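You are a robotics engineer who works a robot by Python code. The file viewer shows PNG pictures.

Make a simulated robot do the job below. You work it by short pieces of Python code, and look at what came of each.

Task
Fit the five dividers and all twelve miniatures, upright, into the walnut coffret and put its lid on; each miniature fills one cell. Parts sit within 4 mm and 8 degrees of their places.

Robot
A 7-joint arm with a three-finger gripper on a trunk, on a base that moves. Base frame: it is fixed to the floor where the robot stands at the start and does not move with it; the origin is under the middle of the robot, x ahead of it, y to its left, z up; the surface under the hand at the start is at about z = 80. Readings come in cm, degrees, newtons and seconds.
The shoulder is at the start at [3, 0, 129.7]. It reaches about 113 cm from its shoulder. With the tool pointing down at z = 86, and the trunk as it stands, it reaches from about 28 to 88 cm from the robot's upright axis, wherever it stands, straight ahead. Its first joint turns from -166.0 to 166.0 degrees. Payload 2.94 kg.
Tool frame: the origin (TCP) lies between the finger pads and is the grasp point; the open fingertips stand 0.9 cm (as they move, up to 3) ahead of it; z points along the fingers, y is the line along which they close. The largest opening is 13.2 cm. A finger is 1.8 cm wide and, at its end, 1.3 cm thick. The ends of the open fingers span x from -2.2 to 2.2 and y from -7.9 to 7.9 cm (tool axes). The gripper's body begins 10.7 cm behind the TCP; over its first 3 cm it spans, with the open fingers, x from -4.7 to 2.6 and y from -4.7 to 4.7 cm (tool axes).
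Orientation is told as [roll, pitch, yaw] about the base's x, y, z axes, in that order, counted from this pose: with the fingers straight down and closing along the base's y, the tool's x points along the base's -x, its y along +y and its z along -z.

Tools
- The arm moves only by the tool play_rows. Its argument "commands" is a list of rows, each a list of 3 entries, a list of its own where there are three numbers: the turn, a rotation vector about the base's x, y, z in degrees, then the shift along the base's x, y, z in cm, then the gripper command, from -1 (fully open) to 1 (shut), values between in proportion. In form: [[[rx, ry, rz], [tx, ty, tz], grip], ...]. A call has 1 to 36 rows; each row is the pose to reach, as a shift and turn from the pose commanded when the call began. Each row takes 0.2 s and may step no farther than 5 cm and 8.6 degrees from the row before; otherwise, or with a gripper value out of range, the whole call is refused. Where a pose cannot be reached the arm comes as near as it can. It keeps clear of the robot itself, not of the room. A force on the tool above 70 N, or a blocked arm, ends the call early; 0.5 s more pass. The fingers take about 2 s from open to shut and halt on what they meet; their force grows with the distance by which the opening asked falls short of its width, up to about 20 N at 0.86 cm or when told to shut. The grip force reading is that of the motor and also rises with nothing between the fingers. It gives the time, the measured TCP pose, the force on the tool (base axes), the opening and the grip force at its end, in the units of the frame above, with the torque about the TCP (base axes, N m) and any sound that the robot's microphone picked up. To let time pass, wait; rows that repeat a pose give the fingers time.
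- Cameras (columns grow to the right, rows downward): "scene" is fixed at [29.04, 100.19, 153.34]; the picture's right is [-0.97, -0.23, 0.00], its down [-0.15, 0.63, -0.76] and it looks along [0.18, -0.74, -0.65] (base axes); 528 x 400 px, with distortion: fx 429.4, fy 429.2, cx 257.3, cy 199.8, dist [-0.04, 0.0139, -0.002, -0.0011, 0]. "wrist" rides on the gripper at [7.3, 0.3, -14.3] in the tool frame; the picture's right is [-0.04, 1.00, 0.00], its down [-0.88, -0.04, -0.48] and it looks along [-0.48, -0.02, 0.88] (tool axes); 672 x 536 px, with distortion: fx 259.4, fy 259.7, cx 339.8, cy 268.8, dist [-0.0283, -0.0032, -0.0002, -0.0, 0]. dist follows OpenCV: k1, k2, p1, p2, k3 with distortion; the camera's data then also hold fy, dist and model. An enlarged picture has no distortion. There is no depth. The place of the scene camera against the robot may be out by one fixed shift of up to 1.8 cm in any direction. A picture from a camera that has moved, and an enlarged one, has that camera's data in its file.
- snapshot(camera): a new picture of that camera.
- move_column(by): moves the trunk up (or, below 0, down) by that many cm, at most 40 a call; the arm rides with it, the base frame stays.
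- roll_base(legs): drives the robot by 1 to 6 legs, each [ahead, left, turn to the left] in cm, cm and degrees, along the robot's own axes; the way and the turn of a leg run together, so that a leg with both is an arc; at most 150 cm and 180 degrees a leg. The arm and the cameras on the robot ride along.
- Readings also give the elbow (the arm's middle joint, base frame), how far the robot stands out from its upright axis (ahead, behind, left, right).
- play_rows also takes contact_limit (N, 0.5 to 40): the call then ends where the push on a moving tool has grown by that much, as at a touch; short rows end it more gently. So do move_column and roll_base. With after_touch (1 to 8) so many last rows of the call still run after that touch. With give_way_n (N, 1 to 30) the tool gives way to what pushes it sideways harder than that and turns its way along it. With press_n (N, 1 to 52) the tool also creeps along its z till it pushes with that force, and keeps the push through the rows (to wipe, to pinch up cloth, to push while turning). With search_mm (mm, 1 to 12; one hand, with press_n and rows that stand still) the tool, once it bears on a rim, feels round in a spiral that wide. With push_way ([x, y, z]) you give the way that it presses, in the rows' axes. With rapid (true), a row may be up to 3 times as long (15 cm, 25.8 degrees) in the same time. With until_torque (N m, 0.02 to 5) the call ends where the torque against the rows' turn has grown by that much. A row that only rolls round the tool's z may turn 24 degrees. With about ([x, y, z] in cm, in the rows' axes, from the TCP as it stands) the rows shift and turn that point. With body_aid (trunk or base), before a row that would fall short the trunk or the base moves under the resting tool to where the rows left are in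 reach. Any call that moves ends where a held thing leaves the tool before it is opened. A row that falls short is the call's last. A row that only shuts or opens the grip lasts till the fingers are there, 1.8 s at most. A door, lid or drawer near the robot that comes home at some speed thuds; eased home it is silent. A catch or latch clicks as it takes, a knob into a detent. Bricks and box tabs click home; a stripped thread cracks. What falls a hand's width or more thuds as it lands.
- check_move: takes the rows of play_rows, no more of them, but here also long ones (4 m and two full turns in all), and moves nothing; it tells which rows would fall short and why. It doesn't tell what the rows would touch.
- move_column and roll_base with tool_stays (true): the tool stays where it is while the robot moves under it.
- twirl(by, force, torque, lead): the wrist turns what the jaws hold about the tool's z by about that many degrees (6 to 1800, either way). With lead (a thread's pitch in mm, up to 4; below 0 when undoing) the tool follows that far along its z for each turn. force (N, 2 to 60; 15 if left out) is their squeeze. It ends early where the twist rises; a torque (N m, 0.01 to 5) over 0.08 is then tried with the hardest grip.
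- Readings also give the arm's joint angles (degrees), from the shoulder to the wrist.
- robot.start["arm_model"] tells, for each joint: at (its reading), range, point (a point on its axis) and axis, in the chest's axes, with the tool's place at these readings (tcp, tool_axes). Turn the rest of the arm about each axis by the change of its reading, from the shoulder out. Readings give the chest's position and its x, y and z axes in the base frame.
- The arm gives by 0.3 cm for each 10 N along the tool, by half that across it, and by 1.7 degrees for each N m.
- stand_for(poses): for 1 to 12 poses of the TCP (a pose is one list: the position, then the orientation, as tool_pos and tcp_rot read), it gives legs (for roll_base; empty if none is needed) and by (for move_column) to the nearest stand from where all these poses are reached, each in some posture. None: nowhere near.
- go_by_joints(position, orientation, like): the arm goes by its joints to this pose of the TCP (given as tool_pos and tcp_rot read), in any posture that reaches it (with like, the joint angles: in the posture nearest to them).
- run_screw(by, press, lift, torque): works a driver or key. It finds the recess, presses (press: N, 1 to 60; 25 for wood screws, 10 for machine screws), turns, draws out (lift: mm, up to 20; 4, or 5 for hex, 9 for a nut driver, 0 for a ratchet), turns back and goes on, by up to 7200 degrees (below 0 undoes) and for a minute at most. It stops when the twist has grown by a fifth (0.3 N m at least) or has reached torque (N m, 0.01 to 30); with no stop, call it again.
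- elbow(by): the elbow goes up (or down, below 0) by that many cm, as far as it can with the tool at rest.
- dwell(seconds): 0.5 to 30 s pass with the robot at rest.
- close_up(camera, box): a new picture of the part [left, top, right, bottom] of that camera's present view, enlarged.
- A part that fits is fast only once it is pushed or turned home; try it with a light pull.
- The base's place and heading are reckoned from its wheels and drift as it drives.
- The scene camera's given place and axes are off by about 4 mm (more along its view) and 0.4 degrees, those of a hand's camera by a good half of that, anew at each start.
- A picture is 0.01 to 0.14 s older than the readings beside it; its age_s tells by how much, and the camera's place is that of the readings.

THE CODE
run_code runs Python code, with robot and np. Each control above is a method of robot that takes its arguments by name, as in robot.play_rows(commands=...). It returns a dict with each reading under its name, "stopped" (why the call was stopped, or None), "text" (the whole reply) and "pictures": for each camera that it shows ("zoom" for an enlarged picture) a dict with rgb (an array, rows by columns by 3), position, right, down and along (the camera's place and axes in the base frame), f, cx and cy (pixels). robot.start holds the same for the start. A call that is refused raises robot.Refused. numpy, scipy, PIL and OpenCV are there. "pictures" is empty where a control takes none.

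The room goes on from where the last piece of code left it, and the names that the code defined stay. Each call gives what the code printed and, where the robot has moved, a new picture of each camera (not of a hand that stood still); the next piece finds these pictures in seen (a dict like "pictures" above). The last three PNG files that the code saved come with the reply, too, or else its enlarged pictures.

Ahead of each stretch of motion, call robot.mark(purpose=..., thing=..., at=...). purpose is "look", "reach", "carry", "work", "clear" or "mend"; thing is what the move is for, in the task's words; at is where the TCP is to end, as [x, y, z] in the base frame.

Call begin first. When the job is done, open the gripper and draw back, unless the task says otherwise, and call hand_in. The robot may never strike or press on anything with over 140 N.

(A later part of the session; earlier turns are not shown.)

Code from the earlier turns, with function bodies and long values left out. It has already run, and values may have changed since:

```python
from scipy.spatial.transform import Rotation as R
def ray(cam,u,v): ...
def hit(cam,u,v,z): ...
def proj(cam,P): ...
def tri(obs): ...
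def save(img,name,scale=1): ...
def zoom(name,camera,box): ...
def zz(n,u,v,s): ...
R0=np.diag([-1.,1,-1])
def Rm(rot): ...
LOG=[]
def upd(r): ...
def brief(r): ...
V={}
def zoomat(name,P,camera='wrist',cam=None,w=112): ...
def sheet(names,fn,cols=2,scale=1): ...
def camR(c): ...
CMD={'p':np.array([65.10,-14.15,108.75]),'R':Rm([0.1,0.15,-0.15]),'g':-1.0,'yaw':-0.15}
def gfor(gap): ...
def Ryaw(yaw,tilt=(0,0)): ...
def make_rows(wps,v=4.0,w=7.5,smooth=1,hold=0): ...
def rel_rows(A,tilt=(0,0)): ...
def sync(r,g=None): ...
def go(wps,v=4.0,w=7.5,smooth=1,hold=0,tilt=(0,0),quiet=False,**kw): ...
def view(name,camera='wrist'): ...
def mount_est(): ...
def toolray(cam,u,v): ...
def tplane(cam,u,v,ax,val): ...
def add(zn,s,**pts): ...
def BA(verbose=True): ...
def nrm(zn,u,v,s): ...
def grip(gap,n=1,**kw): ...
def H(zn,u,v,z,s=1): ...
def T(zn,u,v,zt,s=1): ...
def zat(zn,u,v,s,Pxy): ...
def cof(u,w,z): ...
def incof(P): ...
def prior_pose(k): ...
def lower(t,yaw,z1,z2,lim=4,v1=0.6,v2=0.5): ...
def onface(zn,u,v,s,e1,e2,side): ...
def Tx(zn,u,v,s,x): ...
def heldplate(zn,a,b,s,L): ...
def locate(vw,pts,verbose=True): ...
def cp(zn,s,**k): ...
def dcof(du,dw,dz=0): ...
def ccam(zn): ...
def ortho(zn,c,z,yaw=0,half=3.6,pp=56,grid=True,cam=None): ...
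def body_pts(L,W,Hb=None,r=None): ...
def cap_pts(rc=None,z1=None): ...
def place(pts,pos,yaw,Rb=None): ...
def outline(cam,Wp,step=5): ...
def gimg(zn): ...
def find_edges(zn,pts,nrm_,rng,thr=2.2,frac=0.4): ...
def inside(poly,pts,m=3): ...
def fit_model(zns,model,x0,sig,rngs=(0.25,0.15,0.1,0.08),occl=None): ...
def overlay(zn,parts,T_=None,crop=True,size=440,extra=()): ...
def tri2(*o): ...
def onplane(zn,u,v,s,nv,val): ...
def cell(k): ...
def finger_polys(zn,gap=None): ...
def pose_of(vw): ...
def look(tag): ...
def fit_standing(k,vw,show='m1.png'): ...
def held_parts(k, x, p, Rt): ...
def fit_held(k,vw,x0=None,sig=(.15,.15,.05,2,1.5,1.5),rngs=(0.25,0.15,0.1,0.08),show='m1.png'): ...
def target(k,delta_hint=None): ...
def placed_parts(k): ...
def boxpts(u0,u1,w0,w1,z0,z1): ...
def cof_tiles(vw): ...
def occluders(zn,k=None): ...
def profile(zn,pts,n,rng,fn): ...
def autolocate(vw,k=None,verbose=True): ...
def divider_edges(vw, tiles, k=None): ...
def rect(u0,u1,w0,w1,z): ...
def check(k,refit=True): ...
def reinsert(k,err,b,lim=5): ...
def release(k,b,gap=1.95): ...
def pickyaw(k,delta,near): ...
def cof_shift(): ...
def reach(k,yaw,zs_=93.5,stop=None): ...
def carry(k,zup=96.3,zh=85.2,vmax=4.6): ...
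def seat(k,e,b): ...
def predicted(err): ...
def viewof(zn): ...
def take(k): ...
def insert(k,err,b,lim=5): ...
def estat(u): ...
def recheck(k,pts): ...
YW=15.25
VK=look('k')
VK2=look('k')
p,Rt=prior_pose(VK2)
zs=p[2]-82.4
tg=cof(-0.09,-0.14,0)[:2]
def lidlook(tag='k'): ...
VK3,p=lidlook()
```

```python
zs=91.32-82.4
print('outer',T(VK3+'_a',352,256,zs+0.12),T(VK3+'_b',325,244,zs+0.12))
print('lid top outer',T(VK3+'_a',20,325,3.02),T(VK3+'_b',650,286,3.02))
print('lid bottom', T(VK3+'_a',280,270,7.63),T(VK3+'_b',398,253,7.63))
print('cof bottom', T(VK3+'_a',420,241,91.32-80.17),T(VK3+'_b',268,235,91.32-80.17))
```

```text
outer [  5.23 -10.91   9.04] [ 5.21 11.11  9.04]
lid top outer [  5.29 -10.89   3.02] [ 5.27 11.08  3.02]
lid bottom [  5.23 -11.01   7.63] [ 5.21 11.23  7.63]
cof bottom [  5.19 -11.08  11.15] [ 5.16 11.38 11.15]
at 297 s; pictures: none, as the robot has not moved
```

```python
robot.mark(purpose="carry", thing="lid", at=[float(tg[0]),float(tg[1]),90.05])
r=lower(tg,YW,90.7,89.6,lim=5,v1=0.2,v2=0.25)
print(r['text'])
VK4,p=lidlook()
```

```text
cmd [41.51 67.77 90.08] 15.3
{'stopped': "stopped in row 9: the force on the tool changed by as much as was asked; the commanded pose now lies on the row's line, as far along as the tool got", 'time_s': 299.6, 'tool_pos': [41.51, 67.77, 90.08], 'tcp_rot': [0.1, -0.2, 15.3], 'ft_force': [0.8, 1.3, 0.4], 'torque': [0.03, -0.01, -0.03], 'finger_gap': 2.12, 'grasp_force': 19.7, 'joint angles': [-69.6, 45.8, 30.4, 64.0, -0.3, 39.3, 54.4]}
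   ["joints allow a turn about the tool's z of: [110.0, -220.0]", "stopped in row 9: the force on the tool changed by as much as was asked; the commanded pose now lies on the row's line, as far along as the tool got"]
time_s: 299.6
tool_pos: [41.51, 67.77, 90.08]
tcp_rot: [0.1, -0.2, 15.3]
ft_force: [0.8, 1.3, 0.4]
torque: [0.03, -0.01, -0.03]
finger_gap: 2.12
grasp_force: 19.7
joint angles: [-69.6, 45.8, 30.4, 64.0, -0.3, 39.3, 54.4]
elbow: [30.98, 39.11, 146.52]
joints allow a turn about the tool's z of: [110.0, -220.0]
trunk travel left (down, up): [-36.0, 18.0]
robot x, y, heading: [14.29, 2.88, -0.3]
stands out: [32.8, 29.3, 71.1, 27.0]
chest position: [14.35, 3.87, 129.53]
chest axes: [[1.0, -0.0023, -0.0027], [0.0023, 1.0, -0.0064], [0.0027, 0.0064, 1.0]]
stopped in row 9: the force on the tool changed by as much as was asked; the commanded pose now lies on the row's line, as far along as the tool got
[41.44 67.75 90.08] [-0.04 -0.07 90.08] [ 0.03 -0.11 15.29]
at 300 s; pictures: scene, wrist, lidc.png
```

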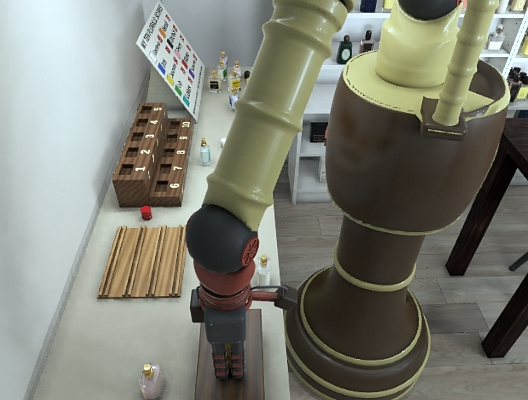

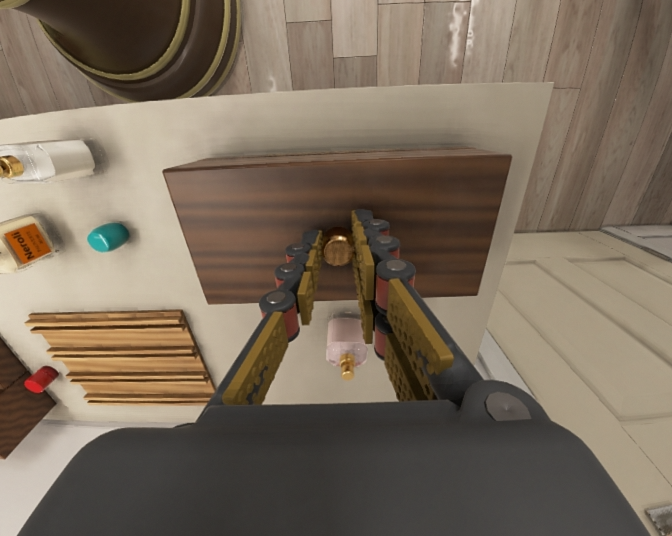

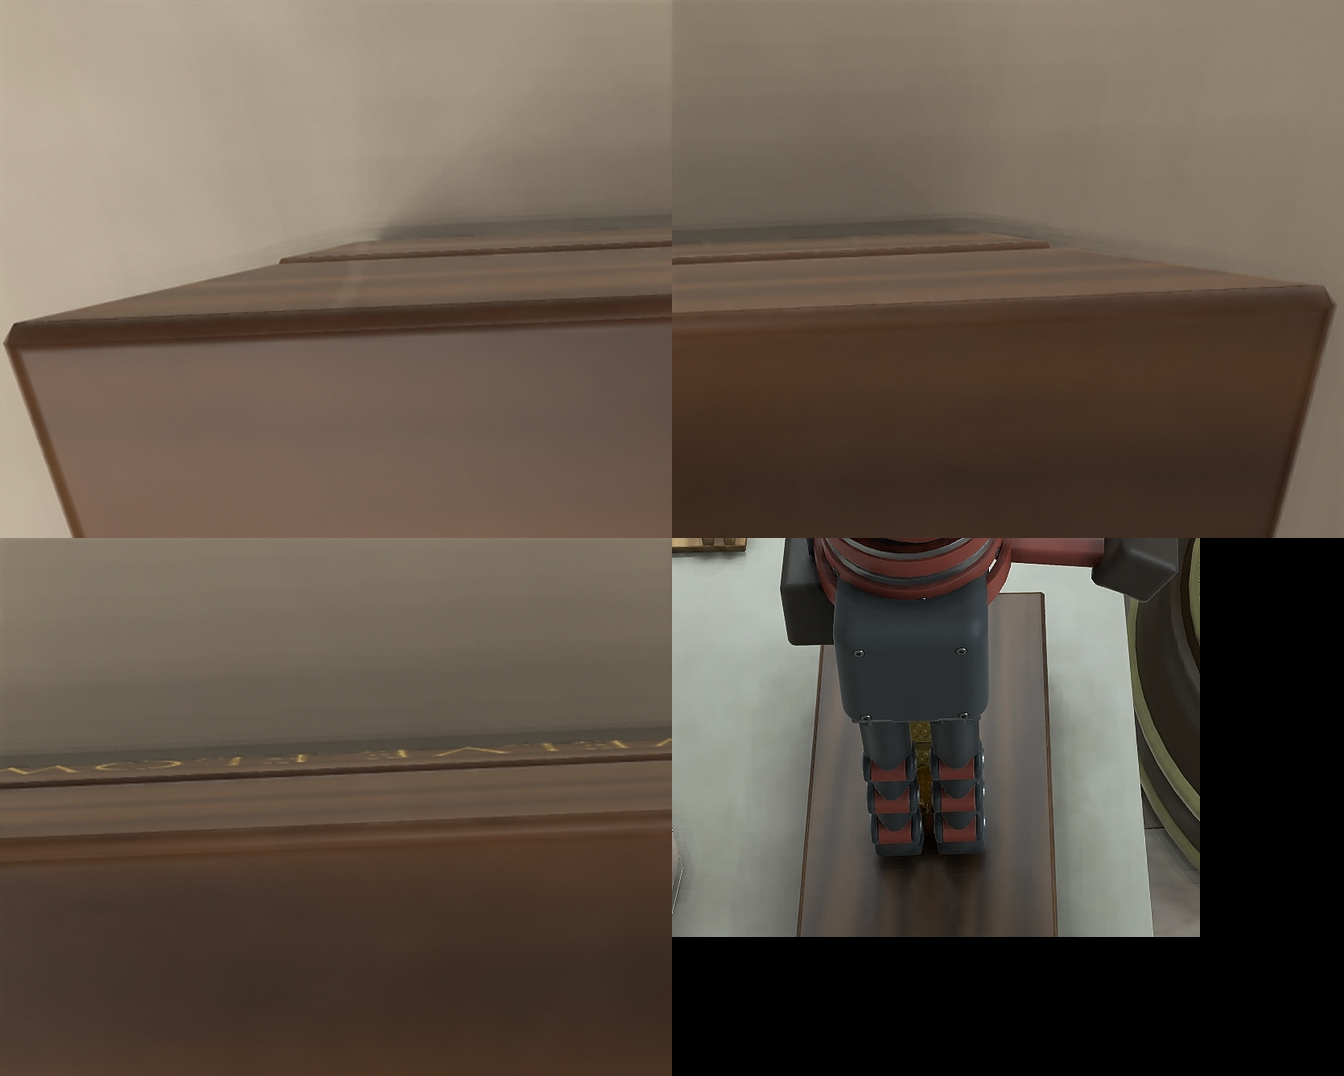

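```python
robot.mark(purpose="work", thing="lid", at=[float(tg[0]),float(tg[1]),90.0])
r=upd(robot.play_rows(commands=[[[0,0,0],[0,0,0],1.0]]*5,press_n=15))
print(r['text'])
VK5,p=lidlook()
```

```text
time_s: 300.8
tool_pos: [41.5, 67.76, 90.05]
tcp_rot: [0.0, -0.1, 15.4]
ft_force: [-2.4, -4.3, 15.8]
mean force: [-0.9, -2.44, 11.42]
torque: [-0.09, 0.06, 0.02]
finger_gap: 2.12
grasp_force: 19.4
joint angles: [-69.6, 46.5, 30.1, 63.3, -0.3, 39.8, 54.3]
elbow: [30.69, 39.48, 146.09]
joints allow a turn about the tool's z of: [110.0, -220.0]
trunk travel left (down, up): [-36.0, 18.0]
robot x, y, heading: [14.29, 2.88, -0.3]
stands out: [32.9, 29.3, 71.2, 27.0]
chest position: [14.14, 3.48, 129.54]
chest axes: [[1.0, -0.0022, -0.0016], [0.0022, 1.0, -0.004], [0.0016, 0.004, 1.0]]
[41.43 67.74 90.05] [-0.04 -0.09 90.05] [-0.05 -0.03 15.36]
at 301 s; pictures: scene, wrist, lidc.png
```

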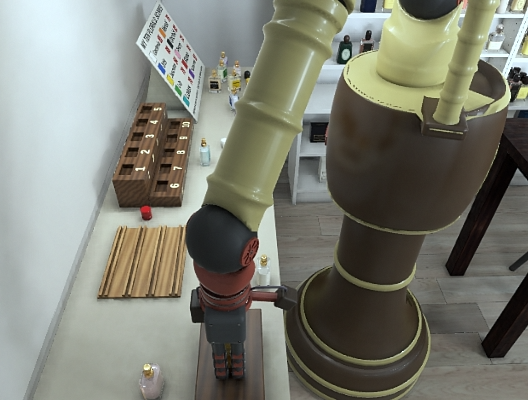

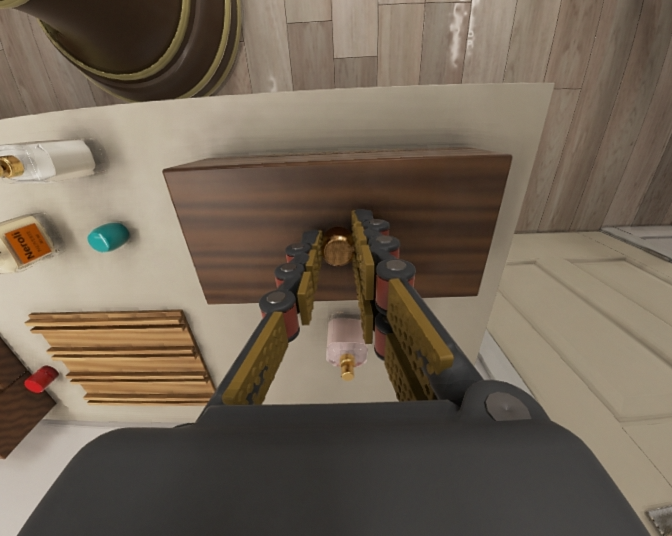

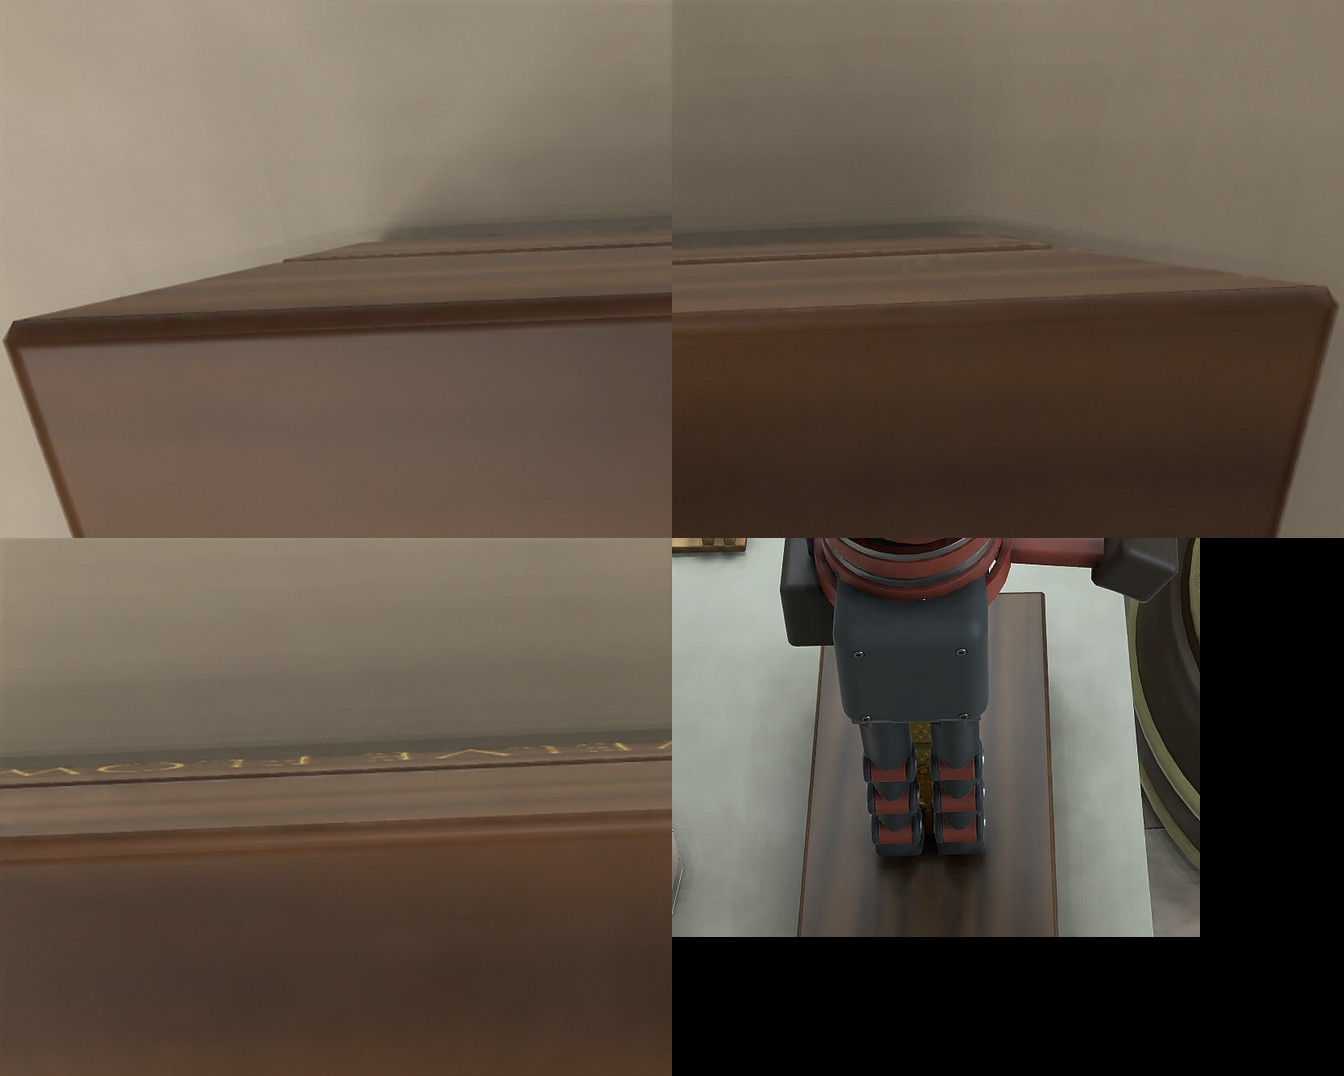

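```python
end=cof(-3,-9,103)
robot.mark(purpose="clear", thing="lid", at=[float(x) for x in end])
g=gfor(4.5)
r=upd(robot.play_rows(commands=[[[0,0,0],[0,0,0.4],1.0],[[0,0,0],[0,0,0.4],g]]+[[[0,0,0],[0,0,0.4],g]]*2))
brief(r)
assert r['finger_gap']>3.2, 'not open'
sync(r); CMD['g']=g
c=CMD['p'].copy()
r=go([([c[0],c[1],94.0],YW,6.0,1.5),(cof(-1,-3,99.5),YW,10.0,2.5),(end,YW,13.2,2.5)],hold=1)
VF=look('f')
zoomat(VF+'_s',(232,345),camera='scene',w=140)
zoomat(VF+'_w',cof(0,-3,84),cam=V[VF],w=260)
sheet([VF+'_s',VF+'_w'],'final.png',cols=2)
```

```text
{'stopped': None, 'time_s': 302.3, 'tool_pos': [41.52, 67.53, 89.83], 'tcp_rot': [0.0, -0.1, 15.3], 'ft_force': [1.6, -0.3, 3.5], 'torque': [0.05, 0.04, -0.04], 'finger_gap': 4.44, 'grasp_force': 0.1, 'joint angles': [-69.5, 46.1, 30.4, 63.9, -0.2, 39.3, 54.2]}
   ['mean force: [1.62, -0.96, 2.81]', "joints allow a turn about the tool's z of: [110.0, -220.0]"]
cmd [ 33.63  62.51 103.  ] 15.25
{'stopped': None, 'time_s': 304.9, 'tool_pos': [33.61, 62.61, 102.96], 'tcp_rot': [-0.2, 0.1, 15.3], 'ft_force': [-1.0, -0.3, -0.7], 'torque': [0.01, 0.0, -0.02], 'finger_gap': 13.18, 'grasp_force': 0.0, 'joint angles': [-74.7, 25.2, 32.7, 80.4, -0.1, 41.6, 59.3]}
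   ["joints allow a turn about the tool's z of: [110.0, -230.0]"]
at 305 s; pictures: scene, wrist, final.png
```

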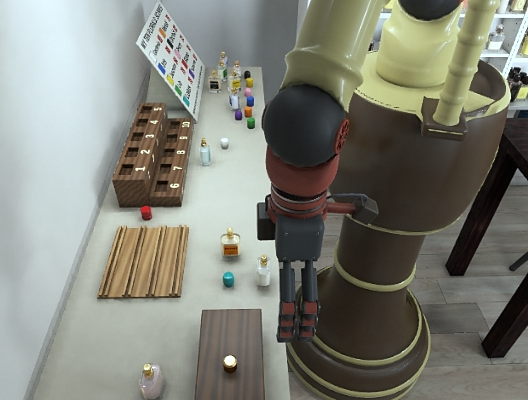

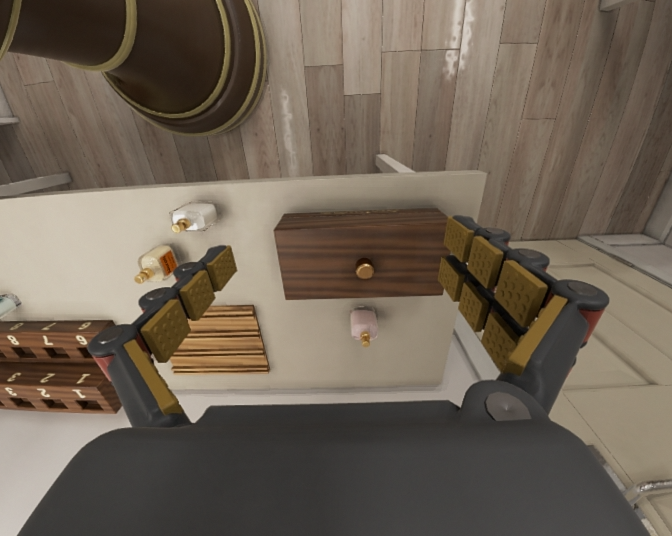

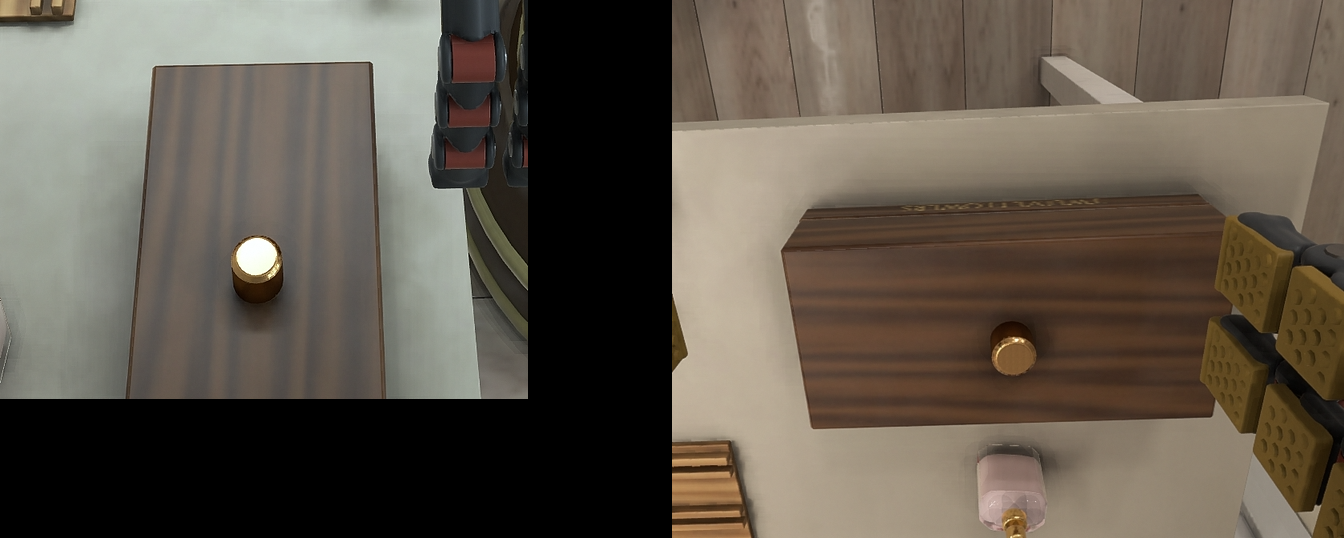

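```python
zoomat(VF+'_a',(300,228),cam=V[VF],w=84); zoomat(VF+'_b',(420,222),cam=V[VF],w=84)
sheet([VF+'_a',VF+'_b'],'seam.png',cols=2)
for n,(u,v) in dict(nearL=(110,249),farL=(140,429),farR=(541,417)).items():
    print(n,incof(H(VF+'_w',u,v,87.13)))
print('knob',incof(H(VF+'_w',342,357,89.16)))
for n,(u,v) in dict(A=(153,66),B=(373,62)).items():
    print('scene',n,incof(H(VF+'_s',u,v,87.13)))
```

```text
nearL [-10.99  -5.44  87.13]
farL [-11.08   5.15  87.13]
farR [11.14  5.26 87.13]
knob [ 0.02 -0.15 89.16]
scene A [-11.06   5.2   87.13]
scene B [-10.96  -5.51  87.13]
at 305 s; pictures: seam.png
```

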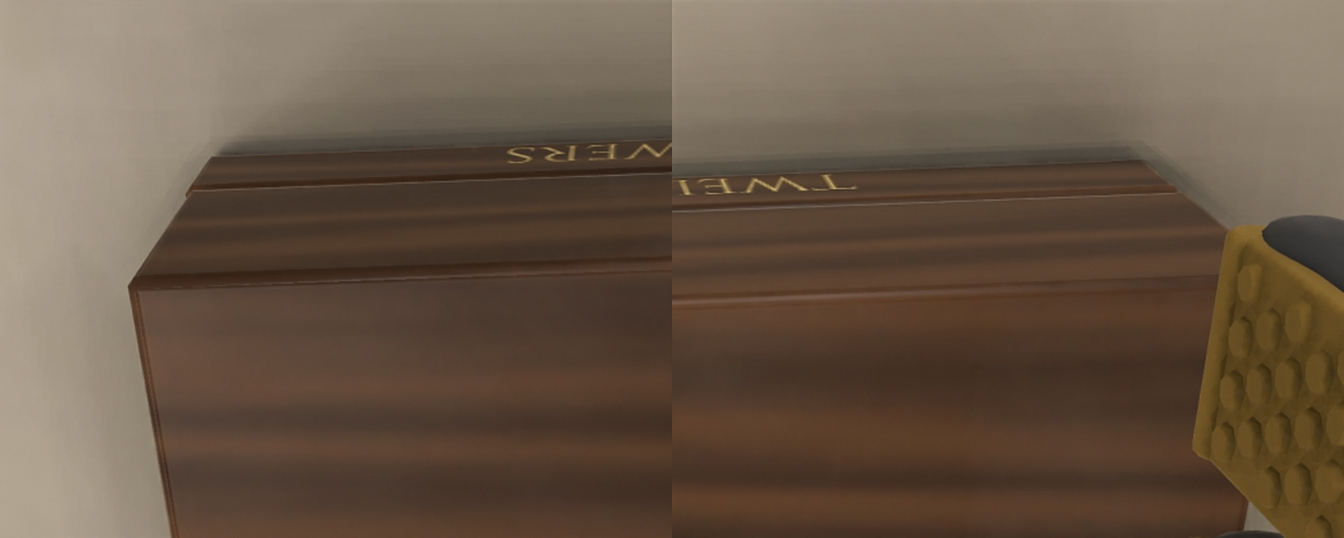

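Request:
hand_in()

```text
Handed in.
```

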